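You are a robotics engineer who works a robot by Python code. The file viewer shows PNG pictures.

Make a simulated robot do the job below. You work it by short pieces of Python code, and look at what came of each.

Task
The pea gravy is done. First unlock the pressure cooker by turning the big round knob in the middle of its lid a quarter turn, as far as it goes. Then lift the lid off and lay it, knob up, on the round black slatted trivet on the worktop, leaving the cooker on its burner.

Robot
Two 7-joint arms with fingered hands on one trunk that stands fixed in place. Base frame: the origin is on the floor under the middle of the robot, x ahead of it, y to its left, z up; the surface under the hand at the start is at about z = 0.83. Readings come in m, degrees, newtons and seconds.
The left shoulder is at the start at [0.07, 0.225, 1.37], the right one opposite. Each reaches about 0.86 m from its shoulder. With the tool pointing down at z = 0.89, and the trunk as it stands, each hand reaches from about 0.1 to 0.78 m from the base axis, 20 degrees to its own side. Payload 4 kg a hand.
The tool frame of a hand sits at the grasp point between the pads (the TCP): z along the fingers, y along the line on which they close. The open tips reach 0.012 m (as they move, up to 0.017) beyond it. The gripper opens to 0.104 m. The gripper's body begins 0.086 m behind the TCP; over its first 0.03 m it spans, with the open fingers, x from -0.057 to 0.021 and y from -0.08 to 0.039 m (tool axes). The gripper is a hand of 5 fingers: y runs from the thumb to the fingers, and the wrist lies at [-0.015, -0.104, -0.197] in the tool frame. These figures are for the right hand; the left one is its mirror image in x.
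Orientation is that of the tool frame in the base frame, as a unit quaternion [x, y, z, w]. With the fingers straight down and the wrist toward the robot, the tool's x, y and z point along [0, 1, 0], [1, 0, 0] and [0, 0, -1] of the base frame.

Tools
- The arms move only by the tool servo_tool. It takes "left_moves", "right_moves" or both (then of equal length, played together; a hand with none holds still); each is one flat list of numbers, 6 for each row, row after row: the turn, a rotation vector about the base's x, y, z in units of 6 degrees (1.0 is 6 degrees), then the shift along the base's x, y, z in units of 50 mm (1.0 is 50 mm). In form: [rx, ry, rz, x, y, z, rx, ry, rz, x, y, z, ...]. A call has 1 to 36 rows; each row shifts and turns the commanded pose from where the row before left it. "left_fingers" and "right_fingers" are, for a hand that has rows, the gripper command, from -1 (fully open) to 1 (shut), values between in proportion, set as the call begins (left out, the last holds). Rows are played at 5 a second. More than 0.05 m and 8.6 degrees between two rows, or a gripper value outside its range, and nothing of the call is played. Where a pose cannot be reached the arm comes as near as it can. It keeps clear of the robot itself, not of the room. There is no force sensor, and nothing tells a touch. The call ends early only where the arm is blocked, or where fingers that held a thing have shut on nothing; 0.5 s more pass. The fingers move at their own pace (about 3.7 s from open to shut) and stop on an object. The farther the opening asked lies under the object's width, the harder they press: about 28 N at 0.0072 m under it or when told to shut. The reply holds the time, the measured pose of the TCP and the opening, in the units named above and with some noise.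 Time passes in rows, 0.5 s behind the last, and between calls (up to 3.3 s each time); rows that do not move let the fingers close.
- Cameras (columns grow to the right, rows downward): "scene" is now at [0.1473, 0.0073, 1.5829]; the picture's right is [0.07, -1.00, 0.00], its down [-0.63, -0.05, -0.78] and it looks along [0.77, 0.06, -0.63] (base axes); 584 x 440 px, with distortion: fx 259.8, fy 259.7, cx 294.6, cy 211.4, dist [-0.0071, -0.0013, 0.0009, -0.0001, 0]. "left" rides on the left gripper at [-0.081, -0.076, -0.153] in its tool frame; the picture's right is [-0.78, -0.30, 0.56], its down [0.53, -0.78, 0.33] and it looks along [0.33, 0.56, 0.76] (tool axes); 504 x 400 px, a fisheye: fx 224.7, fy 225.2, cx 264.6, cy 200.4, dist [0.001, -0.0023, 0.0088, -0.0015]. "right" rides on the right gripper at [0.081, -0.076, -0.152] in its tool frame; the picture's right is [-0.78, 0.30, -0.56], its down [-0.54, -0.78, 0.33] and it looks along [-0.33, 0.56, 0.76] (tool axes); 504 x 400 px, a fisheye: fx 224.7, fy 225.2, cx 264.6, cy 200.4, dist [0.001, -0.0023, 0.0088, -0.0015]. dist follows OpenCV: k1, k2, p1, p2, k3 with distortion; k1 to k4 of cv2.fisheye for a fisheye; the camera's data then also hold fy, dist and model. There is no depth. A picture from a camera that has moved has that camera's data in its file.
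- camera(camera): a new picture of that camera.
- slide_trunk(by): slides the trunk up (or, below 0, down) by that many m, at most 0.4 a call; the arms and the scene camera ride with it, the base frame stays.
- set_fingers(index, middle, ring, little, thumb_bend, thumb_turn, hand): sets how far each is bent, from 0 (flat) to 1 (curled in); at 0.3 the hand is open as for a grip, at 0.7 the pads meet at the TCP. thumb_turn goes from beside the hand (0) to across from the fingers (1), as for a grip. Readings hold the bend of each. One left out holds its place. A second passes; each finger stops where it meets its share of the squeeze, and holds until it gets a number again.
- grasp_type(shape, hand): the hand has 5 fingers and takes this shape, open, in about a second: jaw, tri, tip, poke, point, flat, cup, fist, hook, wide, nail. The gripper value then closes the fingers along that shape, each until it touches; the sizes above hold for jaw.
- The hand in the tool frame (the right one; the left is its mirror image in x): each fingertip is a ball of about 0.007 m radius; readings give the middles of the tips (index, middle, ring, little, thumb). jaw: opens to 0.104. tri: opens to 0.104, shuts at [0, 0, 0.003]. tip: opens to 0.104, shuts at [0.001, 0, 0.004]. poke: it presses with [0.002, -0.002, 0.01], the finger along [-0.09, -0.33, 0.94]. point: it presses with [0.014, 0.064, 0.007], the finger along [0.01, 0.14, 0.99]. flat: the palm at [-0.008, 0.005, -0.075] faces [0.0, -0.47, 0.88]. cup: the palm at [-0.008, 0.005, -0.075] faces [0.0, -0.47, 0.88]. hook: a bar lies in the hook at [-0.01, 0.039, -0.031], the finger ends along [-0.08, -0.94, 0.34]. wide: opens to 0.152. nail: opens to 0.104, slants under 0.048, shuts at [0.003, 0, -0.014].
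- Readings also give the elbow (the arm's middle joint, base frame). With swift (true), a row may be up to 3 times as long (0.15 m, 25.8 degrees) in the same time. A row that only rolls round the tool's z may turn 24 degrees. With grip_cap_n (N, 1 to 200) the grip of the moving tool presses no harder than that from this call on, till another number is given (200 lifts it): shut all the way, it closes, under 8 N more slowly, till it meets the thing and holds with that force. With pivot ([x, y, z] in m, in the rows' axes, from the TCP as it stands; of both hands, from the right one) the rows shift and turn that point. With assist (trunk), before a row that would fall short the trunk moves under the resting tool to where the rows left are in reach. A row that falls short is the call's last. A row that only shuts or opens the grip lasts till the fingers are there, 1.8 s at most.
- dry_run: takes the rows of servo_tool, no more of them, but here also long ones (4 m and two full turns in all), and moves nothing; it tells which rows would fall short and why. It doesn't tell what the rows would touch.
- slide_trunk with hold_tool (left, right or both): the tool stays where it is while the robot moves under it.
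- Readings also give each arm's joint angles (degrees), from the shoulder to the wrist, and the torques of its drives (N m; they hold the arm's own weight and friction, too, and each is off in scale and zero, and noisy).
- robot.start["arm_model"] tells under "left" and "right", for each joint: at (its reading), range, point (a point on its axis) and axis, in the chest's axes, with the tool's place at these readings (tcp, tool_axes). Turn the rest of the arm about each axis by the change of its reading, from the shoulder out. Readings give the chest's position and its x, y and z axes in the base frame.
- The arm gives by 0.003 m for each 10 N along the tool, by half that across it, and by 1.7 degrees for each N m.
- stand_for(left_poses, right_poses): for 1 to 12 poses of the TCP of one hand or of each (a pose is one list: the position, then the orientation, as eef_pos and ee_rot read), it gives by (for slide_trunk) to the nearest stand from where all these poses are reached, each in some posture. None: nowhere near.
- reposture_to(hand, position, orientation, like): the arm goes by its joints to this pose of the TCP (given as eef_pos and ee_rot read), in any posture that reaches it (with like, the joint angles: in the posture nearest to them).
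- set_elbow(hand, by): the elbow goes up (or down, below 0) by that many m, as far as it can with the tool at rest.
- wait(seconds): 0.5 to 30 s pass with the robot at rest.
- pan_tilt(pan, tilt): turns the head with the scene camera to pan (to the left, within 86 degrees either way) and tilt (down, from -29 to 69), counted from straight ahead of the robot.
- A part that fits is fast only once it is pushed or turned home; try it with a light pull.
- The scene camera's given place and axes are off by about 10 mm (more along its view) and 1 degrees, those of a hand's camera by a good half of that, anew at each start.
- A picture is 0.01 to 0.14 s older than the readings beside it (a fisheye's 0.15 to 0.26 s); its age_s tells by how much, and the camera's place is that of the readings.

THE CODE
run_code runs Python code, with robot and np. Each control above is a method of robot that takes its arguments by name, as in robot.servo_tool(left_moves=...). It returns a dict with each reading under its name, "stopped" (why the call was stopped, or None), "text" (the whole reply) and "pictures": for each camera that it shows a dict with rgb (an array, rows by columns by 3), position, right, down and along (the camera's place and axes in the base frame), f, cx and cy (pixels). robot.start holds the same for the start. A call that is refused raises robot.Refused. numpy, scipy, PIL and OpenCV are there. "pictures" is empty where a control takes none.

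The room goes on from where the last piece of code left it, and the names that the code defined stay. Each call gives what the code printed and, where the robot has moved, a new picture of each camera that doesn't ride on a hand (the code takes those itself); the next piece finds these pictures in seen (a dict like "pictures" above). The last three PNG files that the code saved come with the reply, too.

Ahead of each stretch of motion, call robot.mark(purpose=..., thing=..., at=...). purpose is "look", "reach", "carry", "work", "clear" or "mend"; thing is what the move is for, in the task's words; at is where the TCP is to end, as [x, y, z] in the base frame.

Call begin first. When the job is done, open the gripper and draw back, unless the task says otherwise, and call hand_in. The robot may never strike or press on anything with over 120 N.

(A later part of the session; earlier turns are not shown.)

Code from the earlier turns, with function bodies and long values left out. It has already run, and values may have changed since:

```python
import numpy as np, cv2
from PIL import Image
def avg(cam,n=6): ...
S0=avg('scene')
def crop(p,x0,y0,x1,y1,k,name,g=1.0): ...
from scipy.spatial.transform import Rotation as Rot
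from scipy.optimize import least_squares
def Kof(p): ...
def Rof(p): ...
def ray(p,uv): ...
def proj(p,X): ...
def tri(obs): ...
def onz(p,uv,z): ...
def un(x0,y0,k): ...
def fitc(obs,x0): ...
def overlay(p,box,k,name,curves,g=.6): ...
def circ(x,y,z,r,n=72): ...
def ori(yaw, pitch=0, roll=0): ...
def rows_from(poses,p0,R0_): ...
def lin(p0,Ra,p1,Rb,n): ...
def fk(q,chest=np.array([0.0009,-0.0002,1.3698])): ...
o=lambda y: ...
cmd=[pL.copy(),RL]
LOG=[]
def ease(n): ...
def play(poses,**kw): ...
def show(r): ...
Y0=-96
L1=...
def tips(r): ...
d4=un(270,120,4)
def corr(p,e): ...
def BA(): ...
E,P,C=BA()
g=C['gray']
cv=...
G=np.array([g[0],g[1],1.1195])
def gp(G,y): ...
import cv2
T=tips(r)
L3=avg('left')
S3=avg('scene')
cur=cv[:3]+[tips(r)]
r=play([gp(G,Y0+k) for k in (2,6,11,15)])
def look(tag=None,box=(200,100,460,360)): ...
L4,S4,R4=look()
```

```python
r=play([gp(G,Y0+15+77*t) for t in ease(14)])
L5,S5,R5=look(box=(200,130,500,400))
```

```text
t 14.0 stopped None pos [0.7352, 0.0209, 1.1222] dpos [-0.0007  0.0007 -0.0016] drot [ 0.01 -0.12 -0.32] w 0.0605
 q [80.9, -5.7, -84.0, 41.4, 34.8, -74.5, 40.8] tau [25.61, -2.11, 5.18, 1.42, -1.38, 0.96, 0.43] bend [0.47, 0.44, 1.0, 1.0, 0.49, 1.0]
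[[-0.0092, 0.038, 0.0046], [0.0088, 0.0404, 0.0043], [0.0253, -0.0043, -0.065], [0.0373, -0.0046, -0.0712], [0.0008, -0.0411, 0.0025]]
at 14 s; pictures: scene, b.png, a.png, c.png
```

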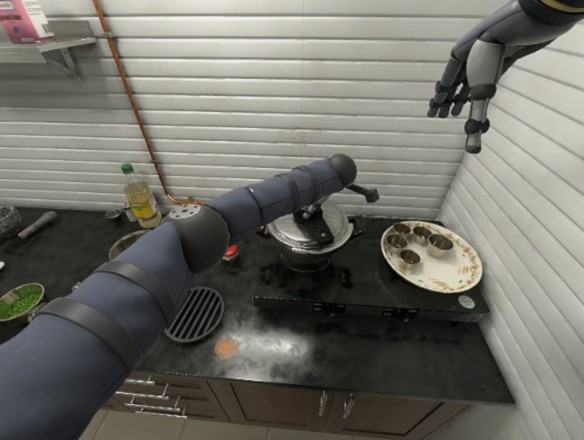

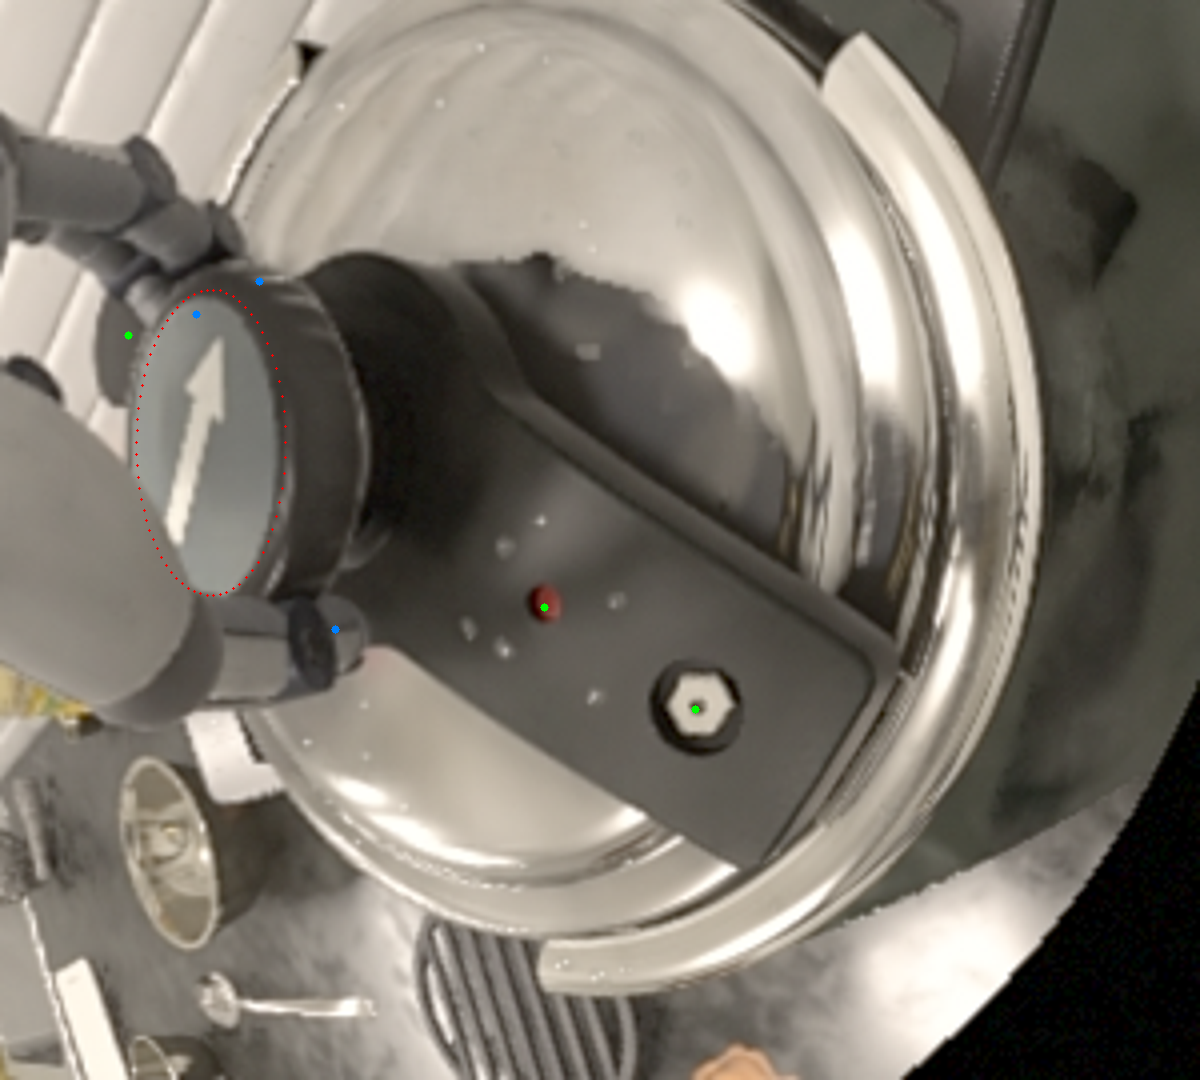

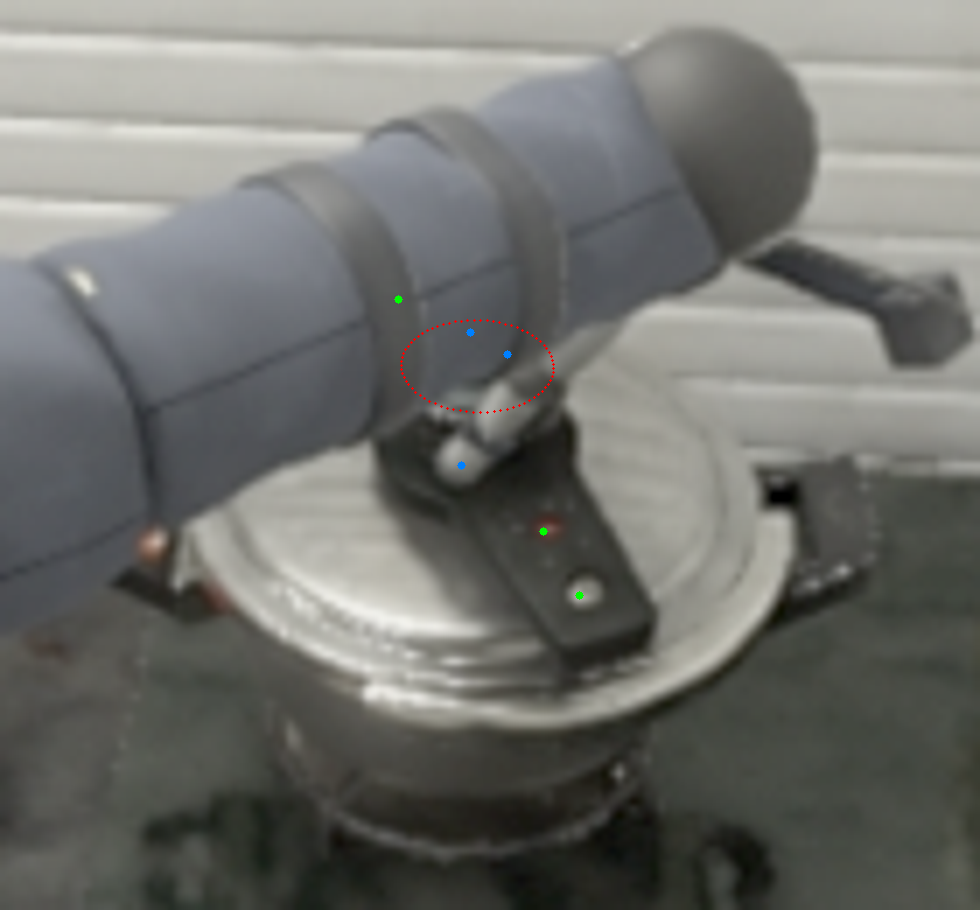

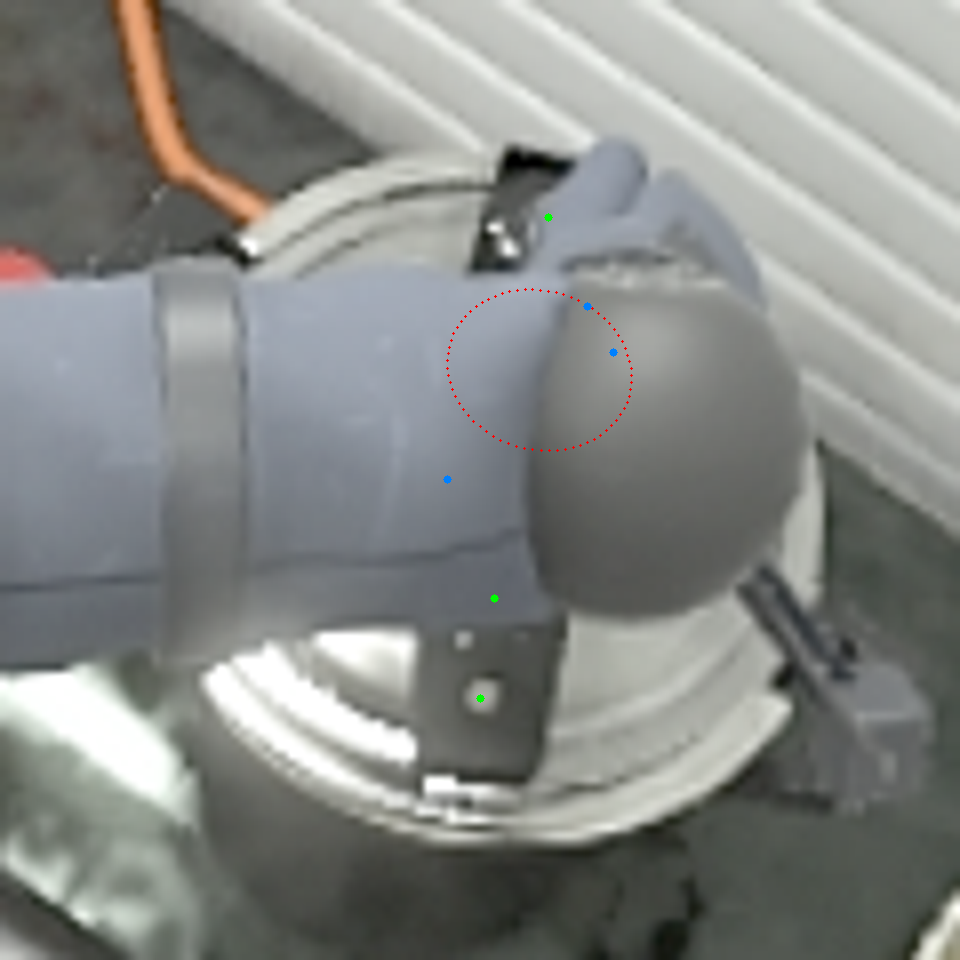

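```python
def rect(p,cx_,cy_,z,half,n=600):
    u=np.linspace(half,-half,n);X,Y=np.meshgrid(u,u,indexing='ij')
    uv=proj(p,np.c_[X.ravel()+cx_,Y.ravel()+cy_,np.full(n*n,z)]).reshape(n,n,2).astype(np.float32)
    return cv2.remap(p['rgb'],uv[...,0],uv[...,1],cv2.INTER_CUBIC)
ims=[]
for nm,L in [('L1',L1),('L2',L2),('L3',L3),('L4',L4),('L5',L5)]:
    im=rect(corr(L,E['l']),g[0],g[1],g[2],.04,400)
    gr=im.mean(2);yy,xx=np.mgrid[:400,:400];m0=np.hypot(yy-200,xx-200)<125
    th=(np.median(gr[m0])+np.percentile(gr[m0],96))/2
    m=((gr>th)&m0).astype(np.uint8);n,lab,st,_=cv2.connectedComponentsWithStats(m);m=lab==1+np.argmax(st[1:,4])
    pts=np.c_[-yy[m],-xx[m]].astype(float);w,v=np.linalg.eigh(np.cov(pts.T));print(nm,np.degrees(np.arctan2(v[1,1],v[0,1]))%180)
    ims.append(im)
Image.fromarray(np.vstack([np.hstack(ims[:3]),np.hstack(ims[3:]+[ims[0]*0])])).save('a.png')
e5=un(200,130,4);p=corr(L5,E['l'])
rd=onz(p,e5(546,603),P['red'][2]);rv_=onz(p,e5(699,706),P['rivet'][2]);print(rd,rv_,np.degrees(np.arctan2(*(g[:2]-rv_[:2])[::-1])),np.degrees(np.arctan2(*(rd-rv_)[1::-1])),np.degrees(np.arctan2(*(g[:2]-P['rivet'][:2])[::-1])))
Image.fromarray(rect(p,g[0],g[1],1.095,.17,900)).save('b.png')
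```

```text
L1 27.128157241601002
L2 26.530896434854355
L3 27.61016853677191
L4 41.13858008648103
L5 118.84696171428307
[ 0.67937537 -0.00750215  1.10046265] [ 0.65020335 -0.02207127  1.0952152 ] 27.47714899562069 26.538507402309477 26.928587408449985
at 14 s; pictures: a.png, b.png
```

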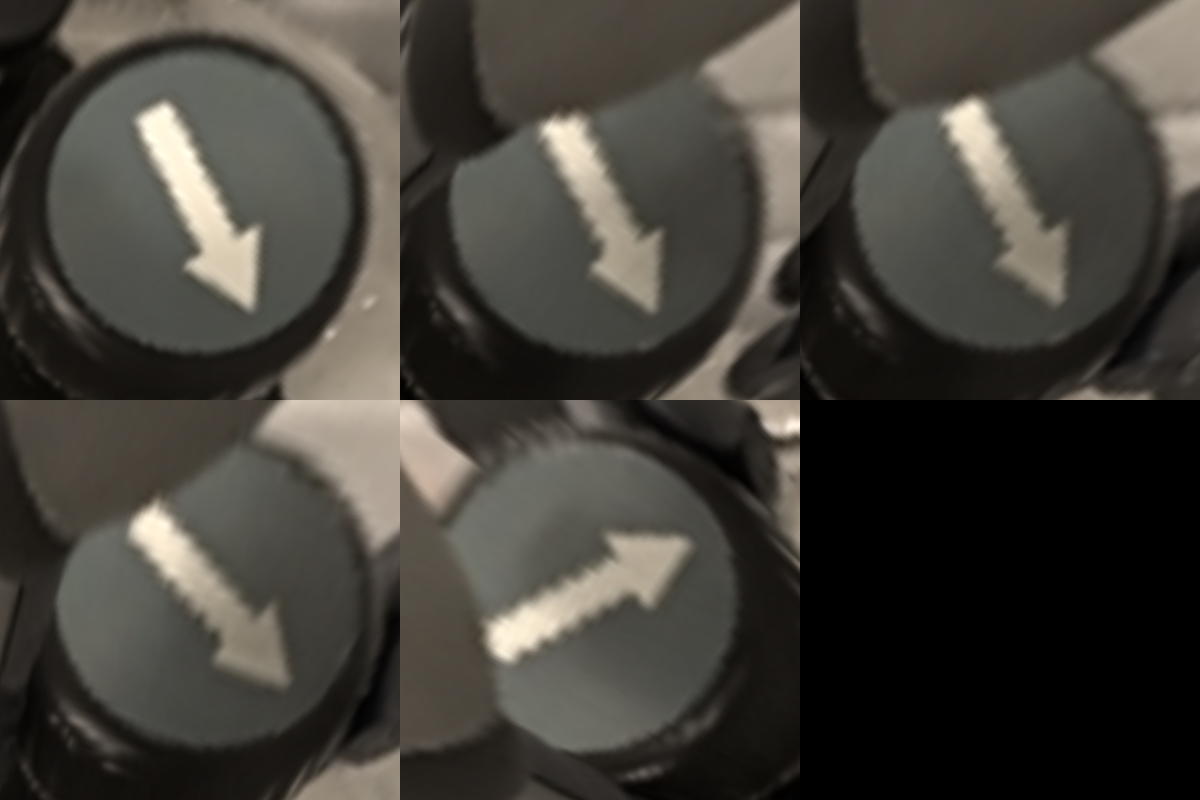

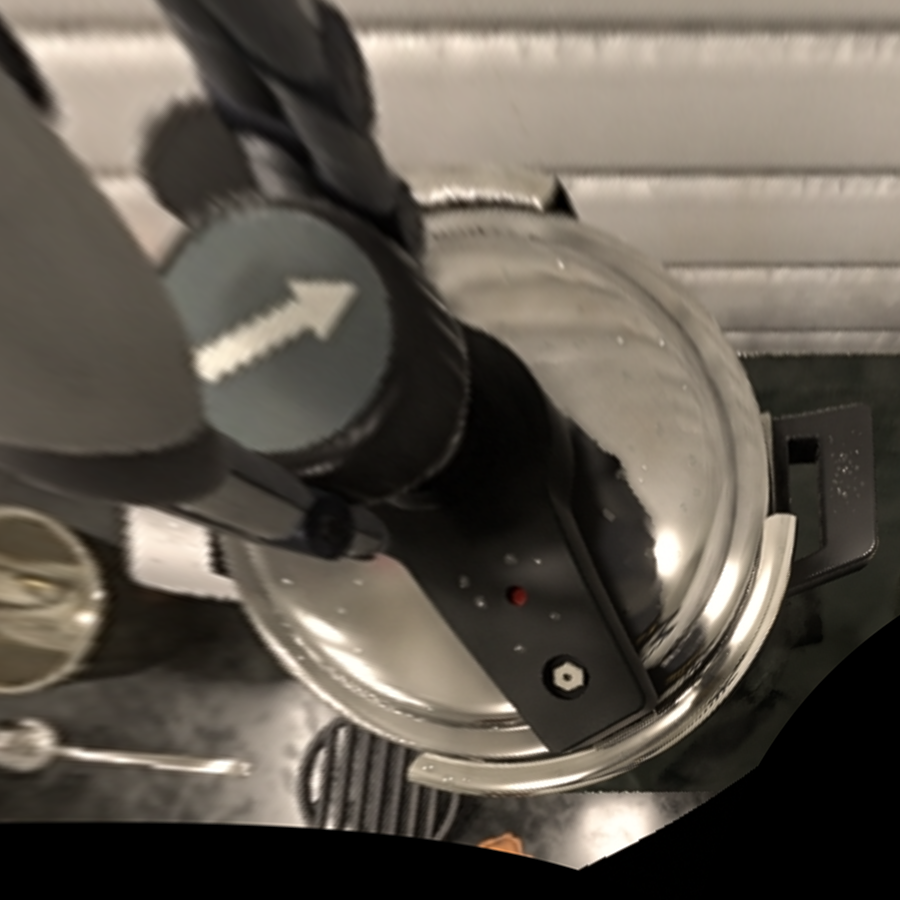

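```python
robot.mark(purpose='work',thing='big round knob of the pressure cooker lid',at=gp(G,Y0+95)[0].tolist())
r=play([gp(G,Y0+93.5),gp(G,Y0+95)])
L6,S6,R6=look(box=(200,130,500,400))
def arrow(L,c3):
    im=rect(corr(L,E['l']),*c3,.04,400)
    gr=im.mean(2);yy,xx=np.mgrid[:400,:400];m0=np.hypot(yy-200,xx-200)<125
    th=(np.median(gr[m0])+np.percentile(gr[m0],96))/2
    m=((gr>th)&m0).astype(np.uint8);n,lab,st,_=cv2.connectedComponentsWithStats(m);m=lab==1+np.argmax(st[1:,4])
    pts=np.c_[-yy[m],-xx[m]].astype(float);w,v=np.linalg.eigh(np.cov(pts.T));return np.degrees(np.arctan2(v[1,1],v[0,1]))%180
print(arrow(L6,g[:3]))
```

```text
t 14.8 stopped None pos [0.7352, 0.0206, 1.1227] dpos [-0.0009  0.0005 -0.0011] drot [ 0.1 -0.1 -0.4] w 0.0598
 q [81.0, -7.7, -83.8, 37.9, 34.4, -75.2, 42.1] tau [26.3, -2.36, 4.71, 1.6, -1.29, 0.8, 0.47] bend [0.47, 0.44, 1.0, 1.0, 0.49, 1.0]
[[-0.0092, 0.038, 0.0046], [0.0088, 0.0404, 0.0043], [0.0253, -0.0043, -0.065], [0.0373, -0.0046, -0.0712], [0.0008, -0.0411, 0.0025]]
120.13221802640227
at 15 s; pictures: scene, b.png, a.png, c.png
```

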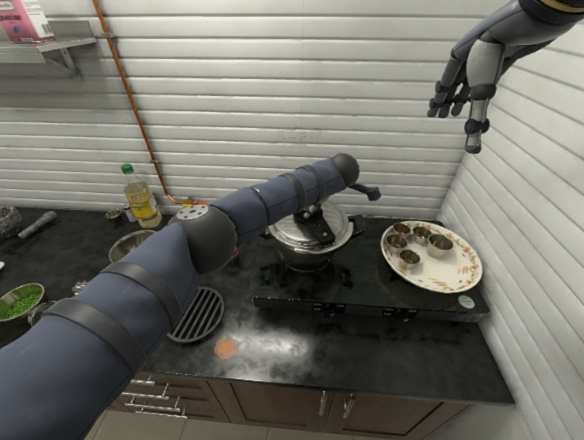

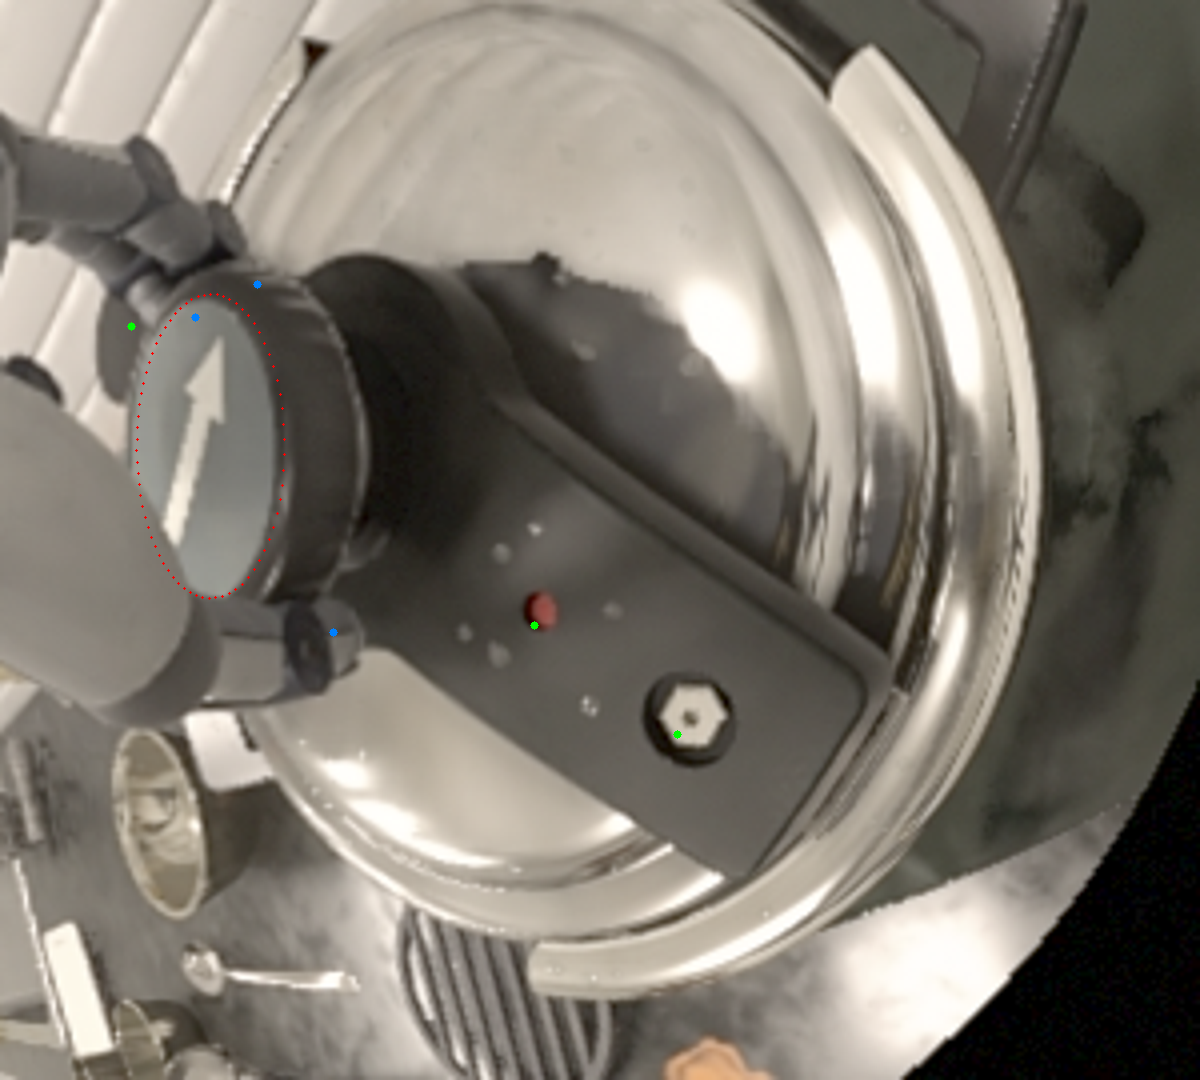

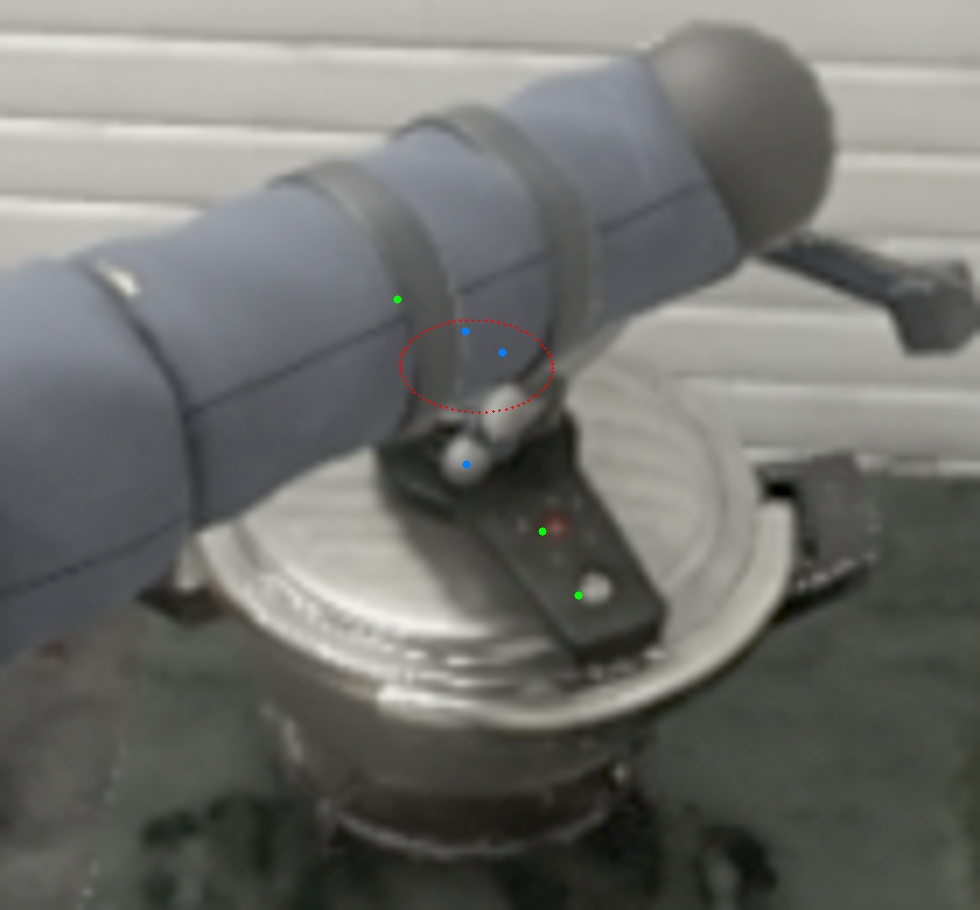

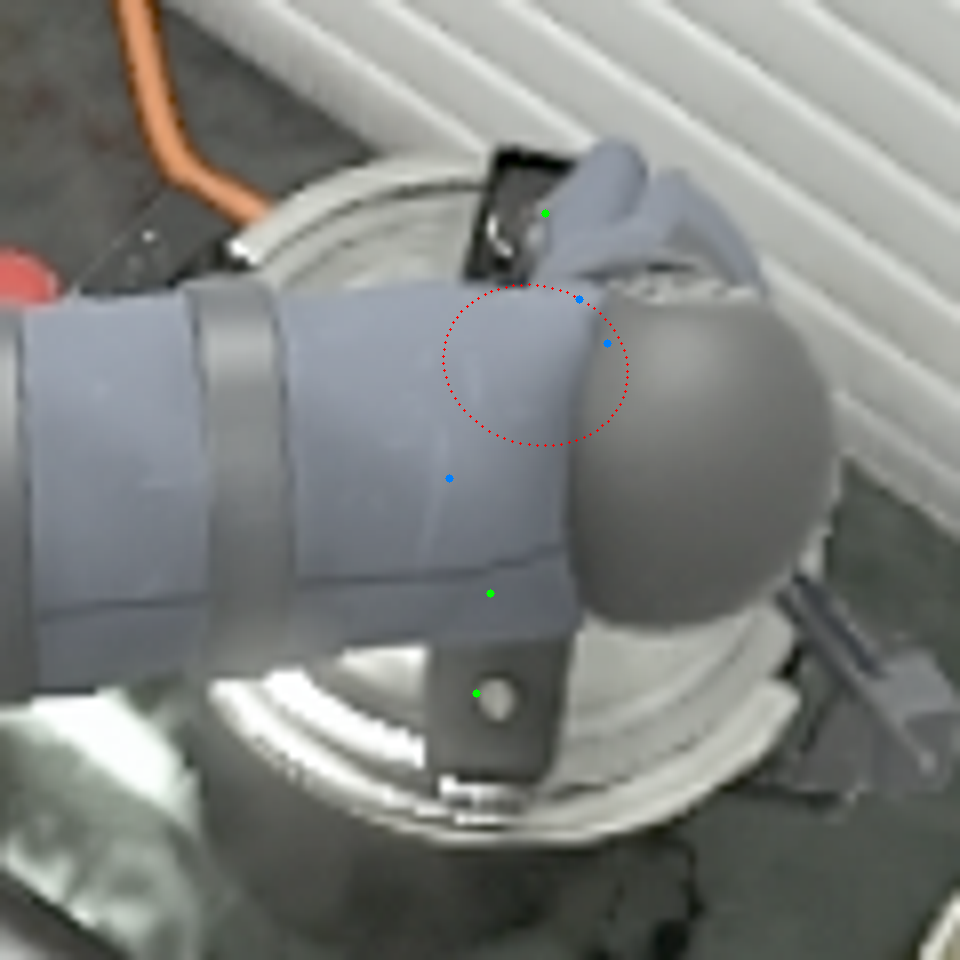

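```python
Y1=Y0+95
TR=C['trivet']
robot.mark(purpose='carry',thing='pressure cooker lid',at=[float(TR[0]),float(TR[1]),0.915])
r=play([gp(G+[0,0,.04*t],Y1) for t in ease(8)])
L7,S7,R7=look(box=(200,100,500,400))
```

```text
t 17.0 stopped None pos [0.7371, 0.0198, 1.163] dpos [ 0.001  -0.0003 -0.0008] drot [0.18 0.38 0.04] w 0.0582
 q [84.4, -7.8, -81.3, 38.3, 35.8, -78.7, 39.4] tau [29.36, -1.43, 4.83, 1.38, -1.9, 0.45, 0.12] bend [0.47, 0.44, 1.0, 1.0, 0.51, 0.98]
[[-0.0092, 0.038, 0.0046], [0.0094, 0.0408, 0.0041], [0.0253, -0.0043, -0.065], [0.0373, -0.0046, -0.0712], [-0.0021, -0.0405, 0.0033]]
at 17 s; pictures: scene, b.png, a.png, c.png
```

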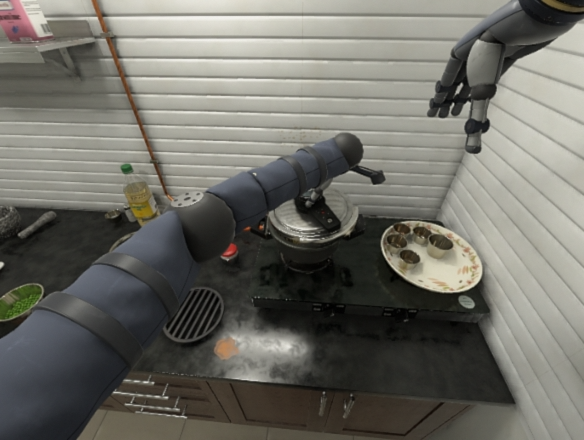

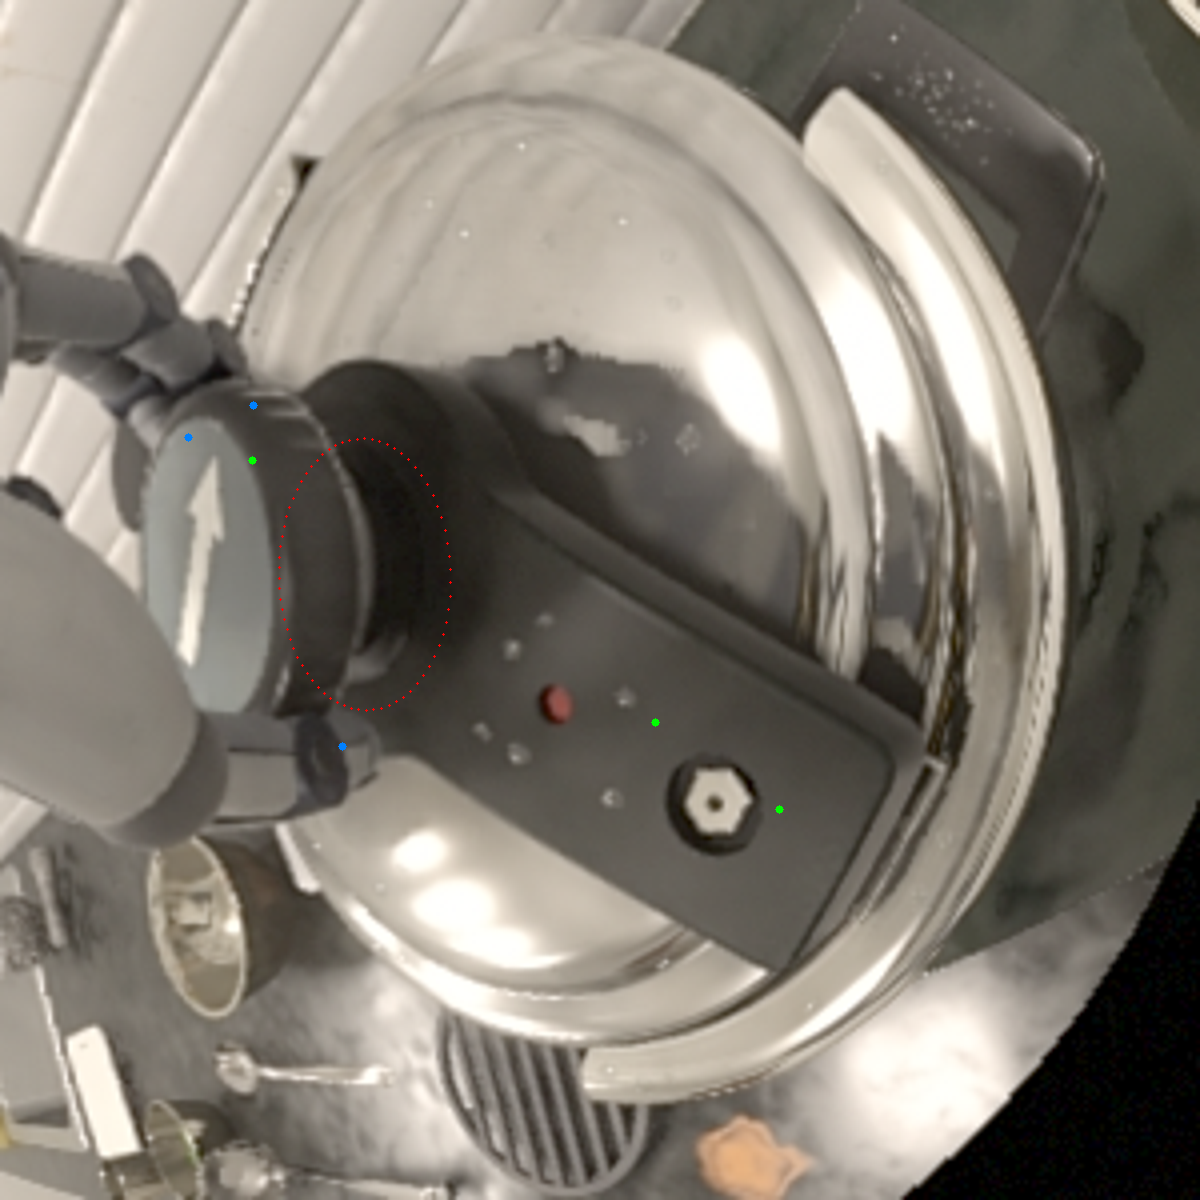

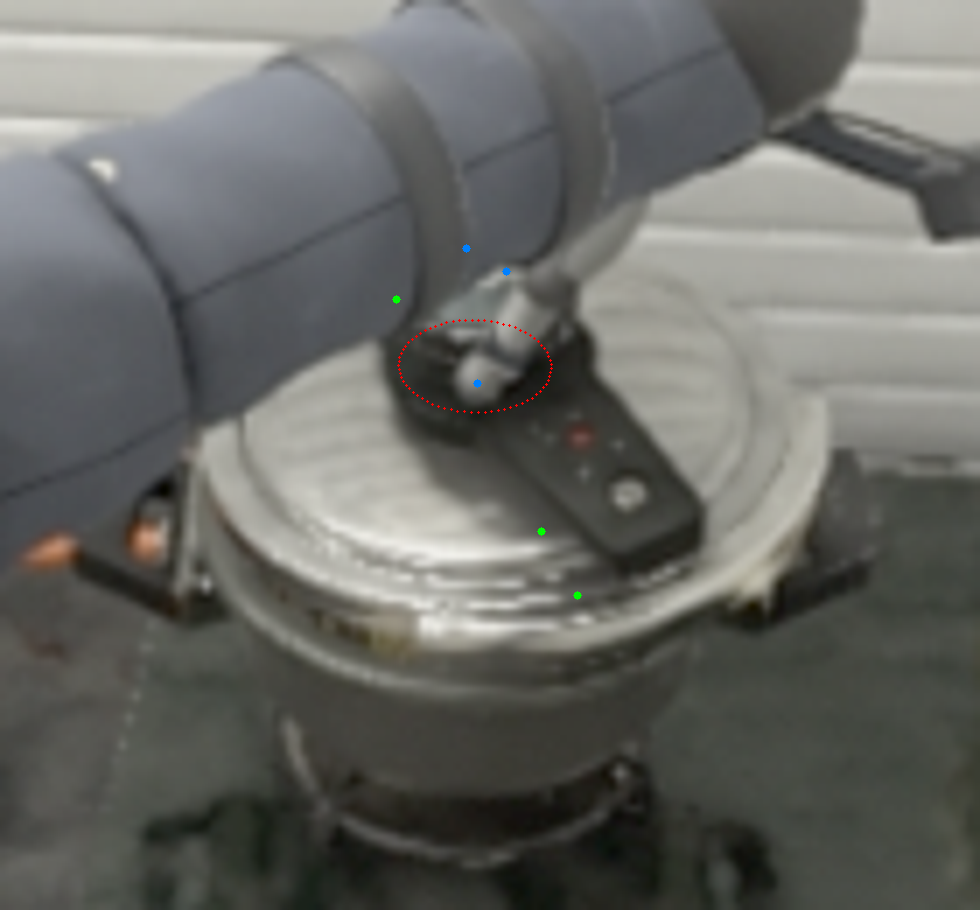

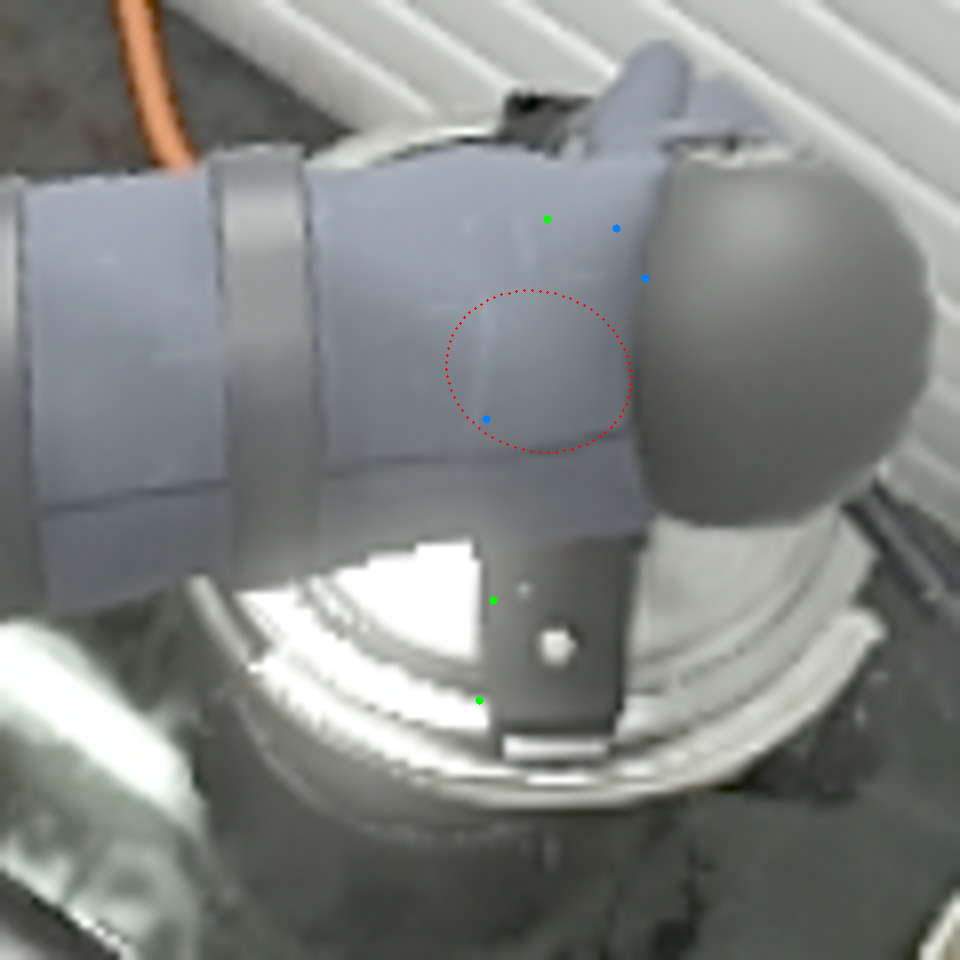

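```python
e7=un(200,100,4)
p6=corr(L6,E['l']);p7=corr(L7,E['l'])
FT=[((691,718),(715,803),1.0952),((541,611),(556,704),1.1005),((221,337),(215,456),1.1367),((871,44),(843,87),1.062),((304,39),(291,157),1.073),((531,972),(584,1076),1.07),((612,610),(625,696),1.097),((589,706),(611,797),1.097),((464,632),(482,730),1.097),((535,529),(545,620),1.097),((735,880),(778,970),1.096),((832,98),(806,143),1.074)]
X6=np.array([onz(p6,e5(*u),z) for u,v,z in FT]);UV7=np.array([e7(*v) for u,v,z in FT])
G0=np.array([g[0],g[1],1.1195])
def fitpose(p,UV,x0,idx=None):
    idx=list(range(len(X6))) if idx is None else idx
    f=lambda x:(proj(p,Rot.from_rotvec(x[3:]).apply(X6[idx]-G0)+x[:3])-UV).ravel()
    rr=least_squares(f,np.r_[x0,0,0,0],loss='soft_l1',f_scale=.5,x_scale=.01);print(rr.x[:3].round(4),np.degrees(rr.x[3:]).round(2),np.abs(rr.fun).round(1));return rr.x
x7=fitpose(p7,UV7,G0+[0,0,.04])
# rim circle while seated
e4=un(200,100,4)
obs=[(corr(L1,E['l']),d4(*u)) for u in [(767,470),(747,620),(702,720),(600,835),(747,345)]]+[(corr(L4,E['l']),e4(*u)) for u in [(952,560),(945,680),(900,820),(820,930)]]
obs2=[(corr(L1,E['l']),d4(*u)) for u in [(65,470),(90,320)]]+[(p6,e5(*u)) for u in [(350,865),(450,922),(280,770)]]
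print(fitc(obs,[g[0],g[1],1.06,.12]),fitc(obs+obs2,[g[0],g[1],1.06,.12]))
for z in (1.05,1.06,1.07): print(z,np.round([np.linalg.norm(onz(p,u,z)[:2]-g[:2]) for p,u in obs+obs2],4))
s7=un(240,150,7);ps=corr(S7,E['s'])
for z in (1.05,1.06,1.07): print('pot rim',z,np.round([np.linalg.norm(onz(ps,s7(*u),z)[:2]-g[:2]) for u in [(250,635),(350,690),(480,708),(600,690)]],4))
cur=[circ(TR[0],TR[1],TR[2],TR[3]),circ(TR[0],TR[1],TR[2],.14)]
overlay(p7,(200,280,440,400),5,'b.png',cur,.6)
overlay(corr(S0,E['s']),(60,200,300,380),4,'a.png',cur,.6)
```

```text
[0.7387 0.0195 1.1583] [-5.13 -0.36  3.53] [0.1 0.1 0.2 0.2 0.3 0.7 0.1 0.1 0.  0.6 1.1 0.4 0.3 0.  0.3 0.2 0.6 0.5
 0.3 0.1 1.  0.1 0.2 0.7]
(array([0.7346, 0.0233, 1.0678, 0.1192]), np.float64(0.0003)) (array([0.7328, 0.0215, 1.0751, 0.1201]), np.float64(0.0007))
1.05 [0.1184 0.1187 0.1194 0.1222 0.119  0.1162 0.1173 0.1188 0.1199 0.1501
 0.1499 0.1529 0.1429 0.1556]
1.06 [0.1197 0.1197 0.1198 0.121  0.1202 0.1187 0.1195 0.1203 0.1202 0.1373
 0.138  0.1407 0.1341 0.1408]
1.07 [0.1211 0.1207 0.1202 0.12   0.1214 0.1212 0.1218 0.1219 0.1207 0.1245
 0.1262 0.1291 0.126  0.1264]
pot rim 1.05 [0.1122 0.1081 0.1054 0.1074]
pot rim 1.06 [0.1173 0.1161 0.1143 0.115 ]
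pot rim 1.07 [0.123  0.1243 0.1233 0.1229]
at 17 s; pictures: b.png, a.png
```

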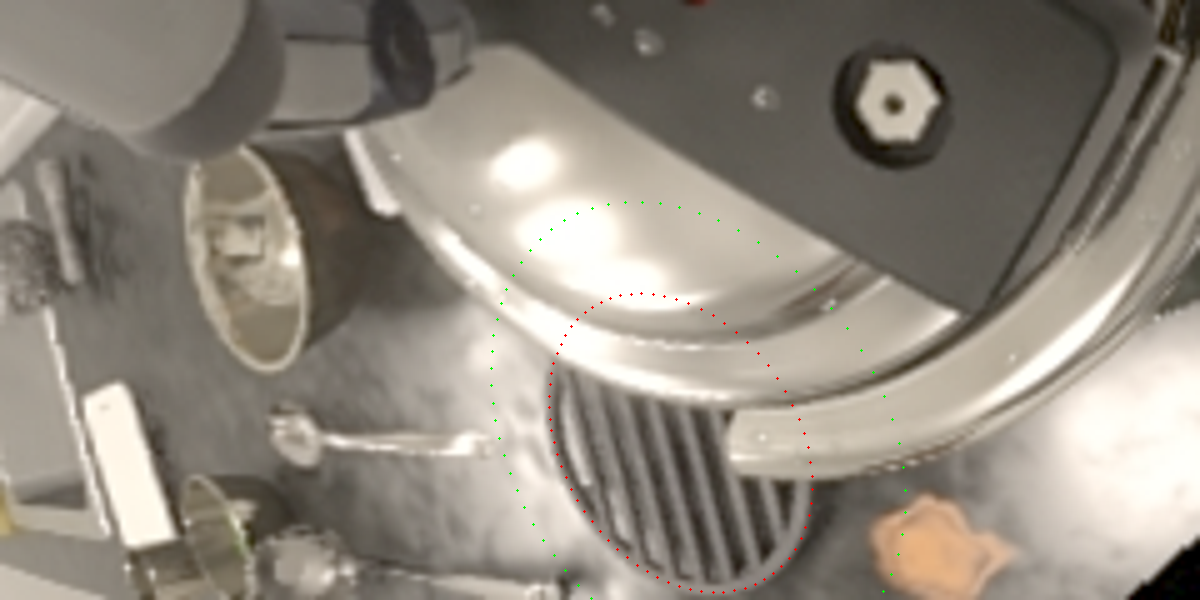

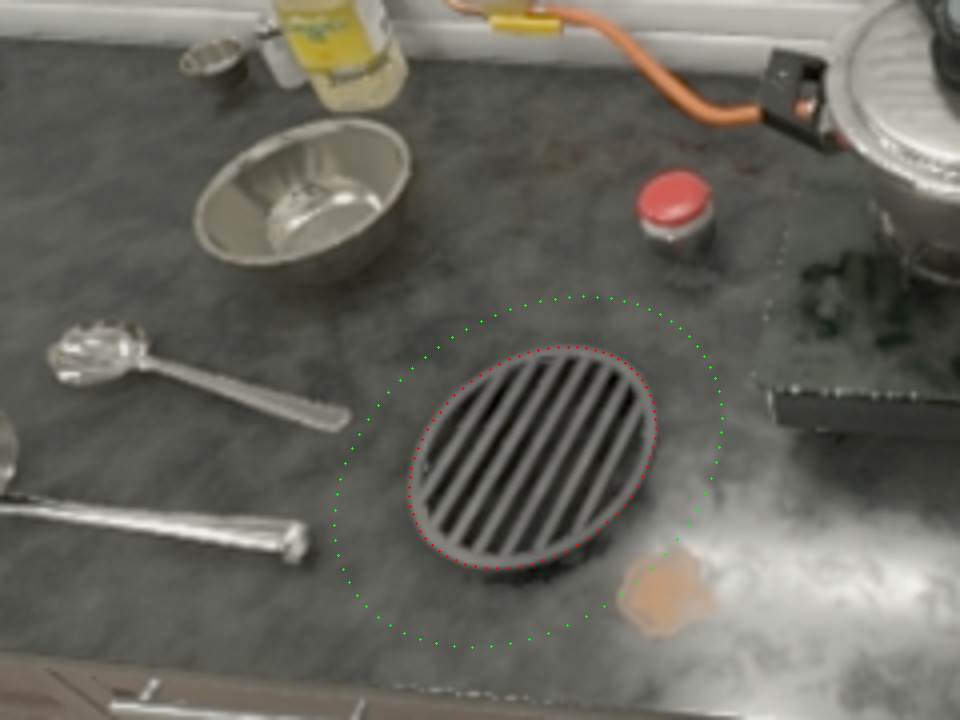

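```python
r=LOG[-1][0]
Rm=Rot.from_quat(r['left_ee_rot'])
off=cmd[1].inv().apply(x7[:3]-np.array(r['left_eef_pos']));print(off)
Rl=Rot.from_rotvec(x7[3:]);nz=Rl.apply([0,0,1]);lev=np.cross(nz,[0,0,1]);print(np.degrees(lev))
Ra=cmd[1];Rb=Rot.from_rotvec(lev)*Ra
A0=cmd[0].copy();A3=np.array([TR[0],TR[1],.955])-Rb.apply(off)
from scipy.special import comb
CP=np.array([A0,A0+[-.005,.008,.05],[*(A0[:2]*.5+A3[:2]*.5),1.21],[*A3[:2],1.22],[*A3[:2],1.16],A3])
u=np.linspace(0,1,400);B=sum(comb(5,i)*((1-u)**(5-i)*u**i)[:,None]*CP[i] for i in range(6))
sl=np.r_[0,np.cumsum(np.linalg.norm(np.diff(B,axis=0),axis=1))];print(sl[-1])
poses=[]
tt=np.arange(1,25)/24;tt=.1*tt+.9*(3*tt**2-2*tt**3)
for t in tt:
    p=np.array([np.interp(t*sl[-1],sl,B[:,i]) for i in range(3)]);poses.append((p,Rot.from_rotvec(lev*min(1,t*2))*Ra))
ok=True
for p,_ in poses:
    dh=np.linalg.norm(p[:2]-[.69,.19]);dp=np.linalg.norm(p[:2]-g[:2]);zb=p[2]-.085
    print(p.round(3),round(dh,3),round(dp,3),round(zb,3))
    if (dh<.155 or dp<.27) and zb<1.072: ok=False
rr=robot.dry_run(left_moves=rows_from(poses+[(A3-[0,0,.075],Rb)],*cmd));print(rr['text'],ok)
if ok and 'every row is in reach' in rr['text']:
    r=play(poses)
    L8=avg('left',3);S8=avg('scene',3);R8=avg('right',3)
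    cur=[circ(*TR)]
    overlay(corr(L8,E['l']),(200,100,500,400),4,'b.png',cur,.6)
    overlay(corr(S8,E['s']),(110,220,280,380),6,'a.png',cur,.6)
    overlay(corr(R8,E['r']),(0,110,140,250),7,'c.png',cur,.6)
```

```text
[-0.00223733  0.00149362  0.00423454]
[ 5.11141444  0.51655708 -0.        ]
0.573929137328995
[0.735 0.022 1.169] 0.174 0.002 1.084
[0.732 0.027 1.176] 0.169 0.006 1.091
[0.726 0.037 1.184] 0.157 0.018 1.099
[0.717 0.052 1.19 ] 0.14 0.035 1.105
[0.706 0.071 1.195] 0.12 0.057 1.11
[0.693 0.092 1.199] 0.098 0.082 1.114
[0.679 0.116 1.202] 0.075 0.109 1.117
[0.664 0.142 1.204] 0.055 0.139 1.119
[0.647 0.169 1.204] 0.047 0.171 1.119
[0.63  0.198 1.202] 0.06 0.204 1.117
[0.613 0.227 1.199] 0.085 0.238 1.114
[0.596 0.256 1.192] 0.115 0.272 1.107
[0.579 0.284 1.182] 0.146 0.305 1.097
[0.564 0.31  1.164] 0.174 0.335 1.079
[0.552 0.329 1.14 ] 0.196 0.357 1.055
[0.545 0.341 1.112] 0.209 0.371 1.027
[0.542 0.347 1.082] 0.216 0.378 0.997
[0.54  0.35  1.055] 0.22 0.382 0.97
[0.539 0.352 1.03 ] 0.221 0.383 0.945
[0.539 0.352 1.008] 0.222 0.384 0.923
[0.539 0.352 0.989] 0.222 0.384 0.904
[0.539 0.352 0.975] 0.222 0.384 0.89
[0.539 0.352 0.965] 0.222 0.384 0.88
[0.539 0.352 0.96 ] 0.222 0.384 0.875
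every row is in reach
left fingertips at the last pose, as now bent (base frame): [[0.575, 0.346, 0.877], [0.579, 0.361, 0.887], [0.533, 0.342, 0.953], [0.532, 0.349, 0.965], [0.497, 0.354, 0.88]] True
t 22.2 stopped None pos [0.5392, 0.3527, 0.9586] dpos [ 0.0005  0.0005 -0.0012] drot [-0.01  0.22  0.05] w 0.0583
 q [59.2, 55.5, -93.1, 103.2, 14.4, -70.8, 60.6] tau [18.26, 4.58, 8.93, 2.02, -1.96, -0.56, 0.1] bend [0.47, 0.44, 1.0, 1.0, 0.51, 0.99]
at 22 s; pictures: scene, b.png, a.png, c.png
```

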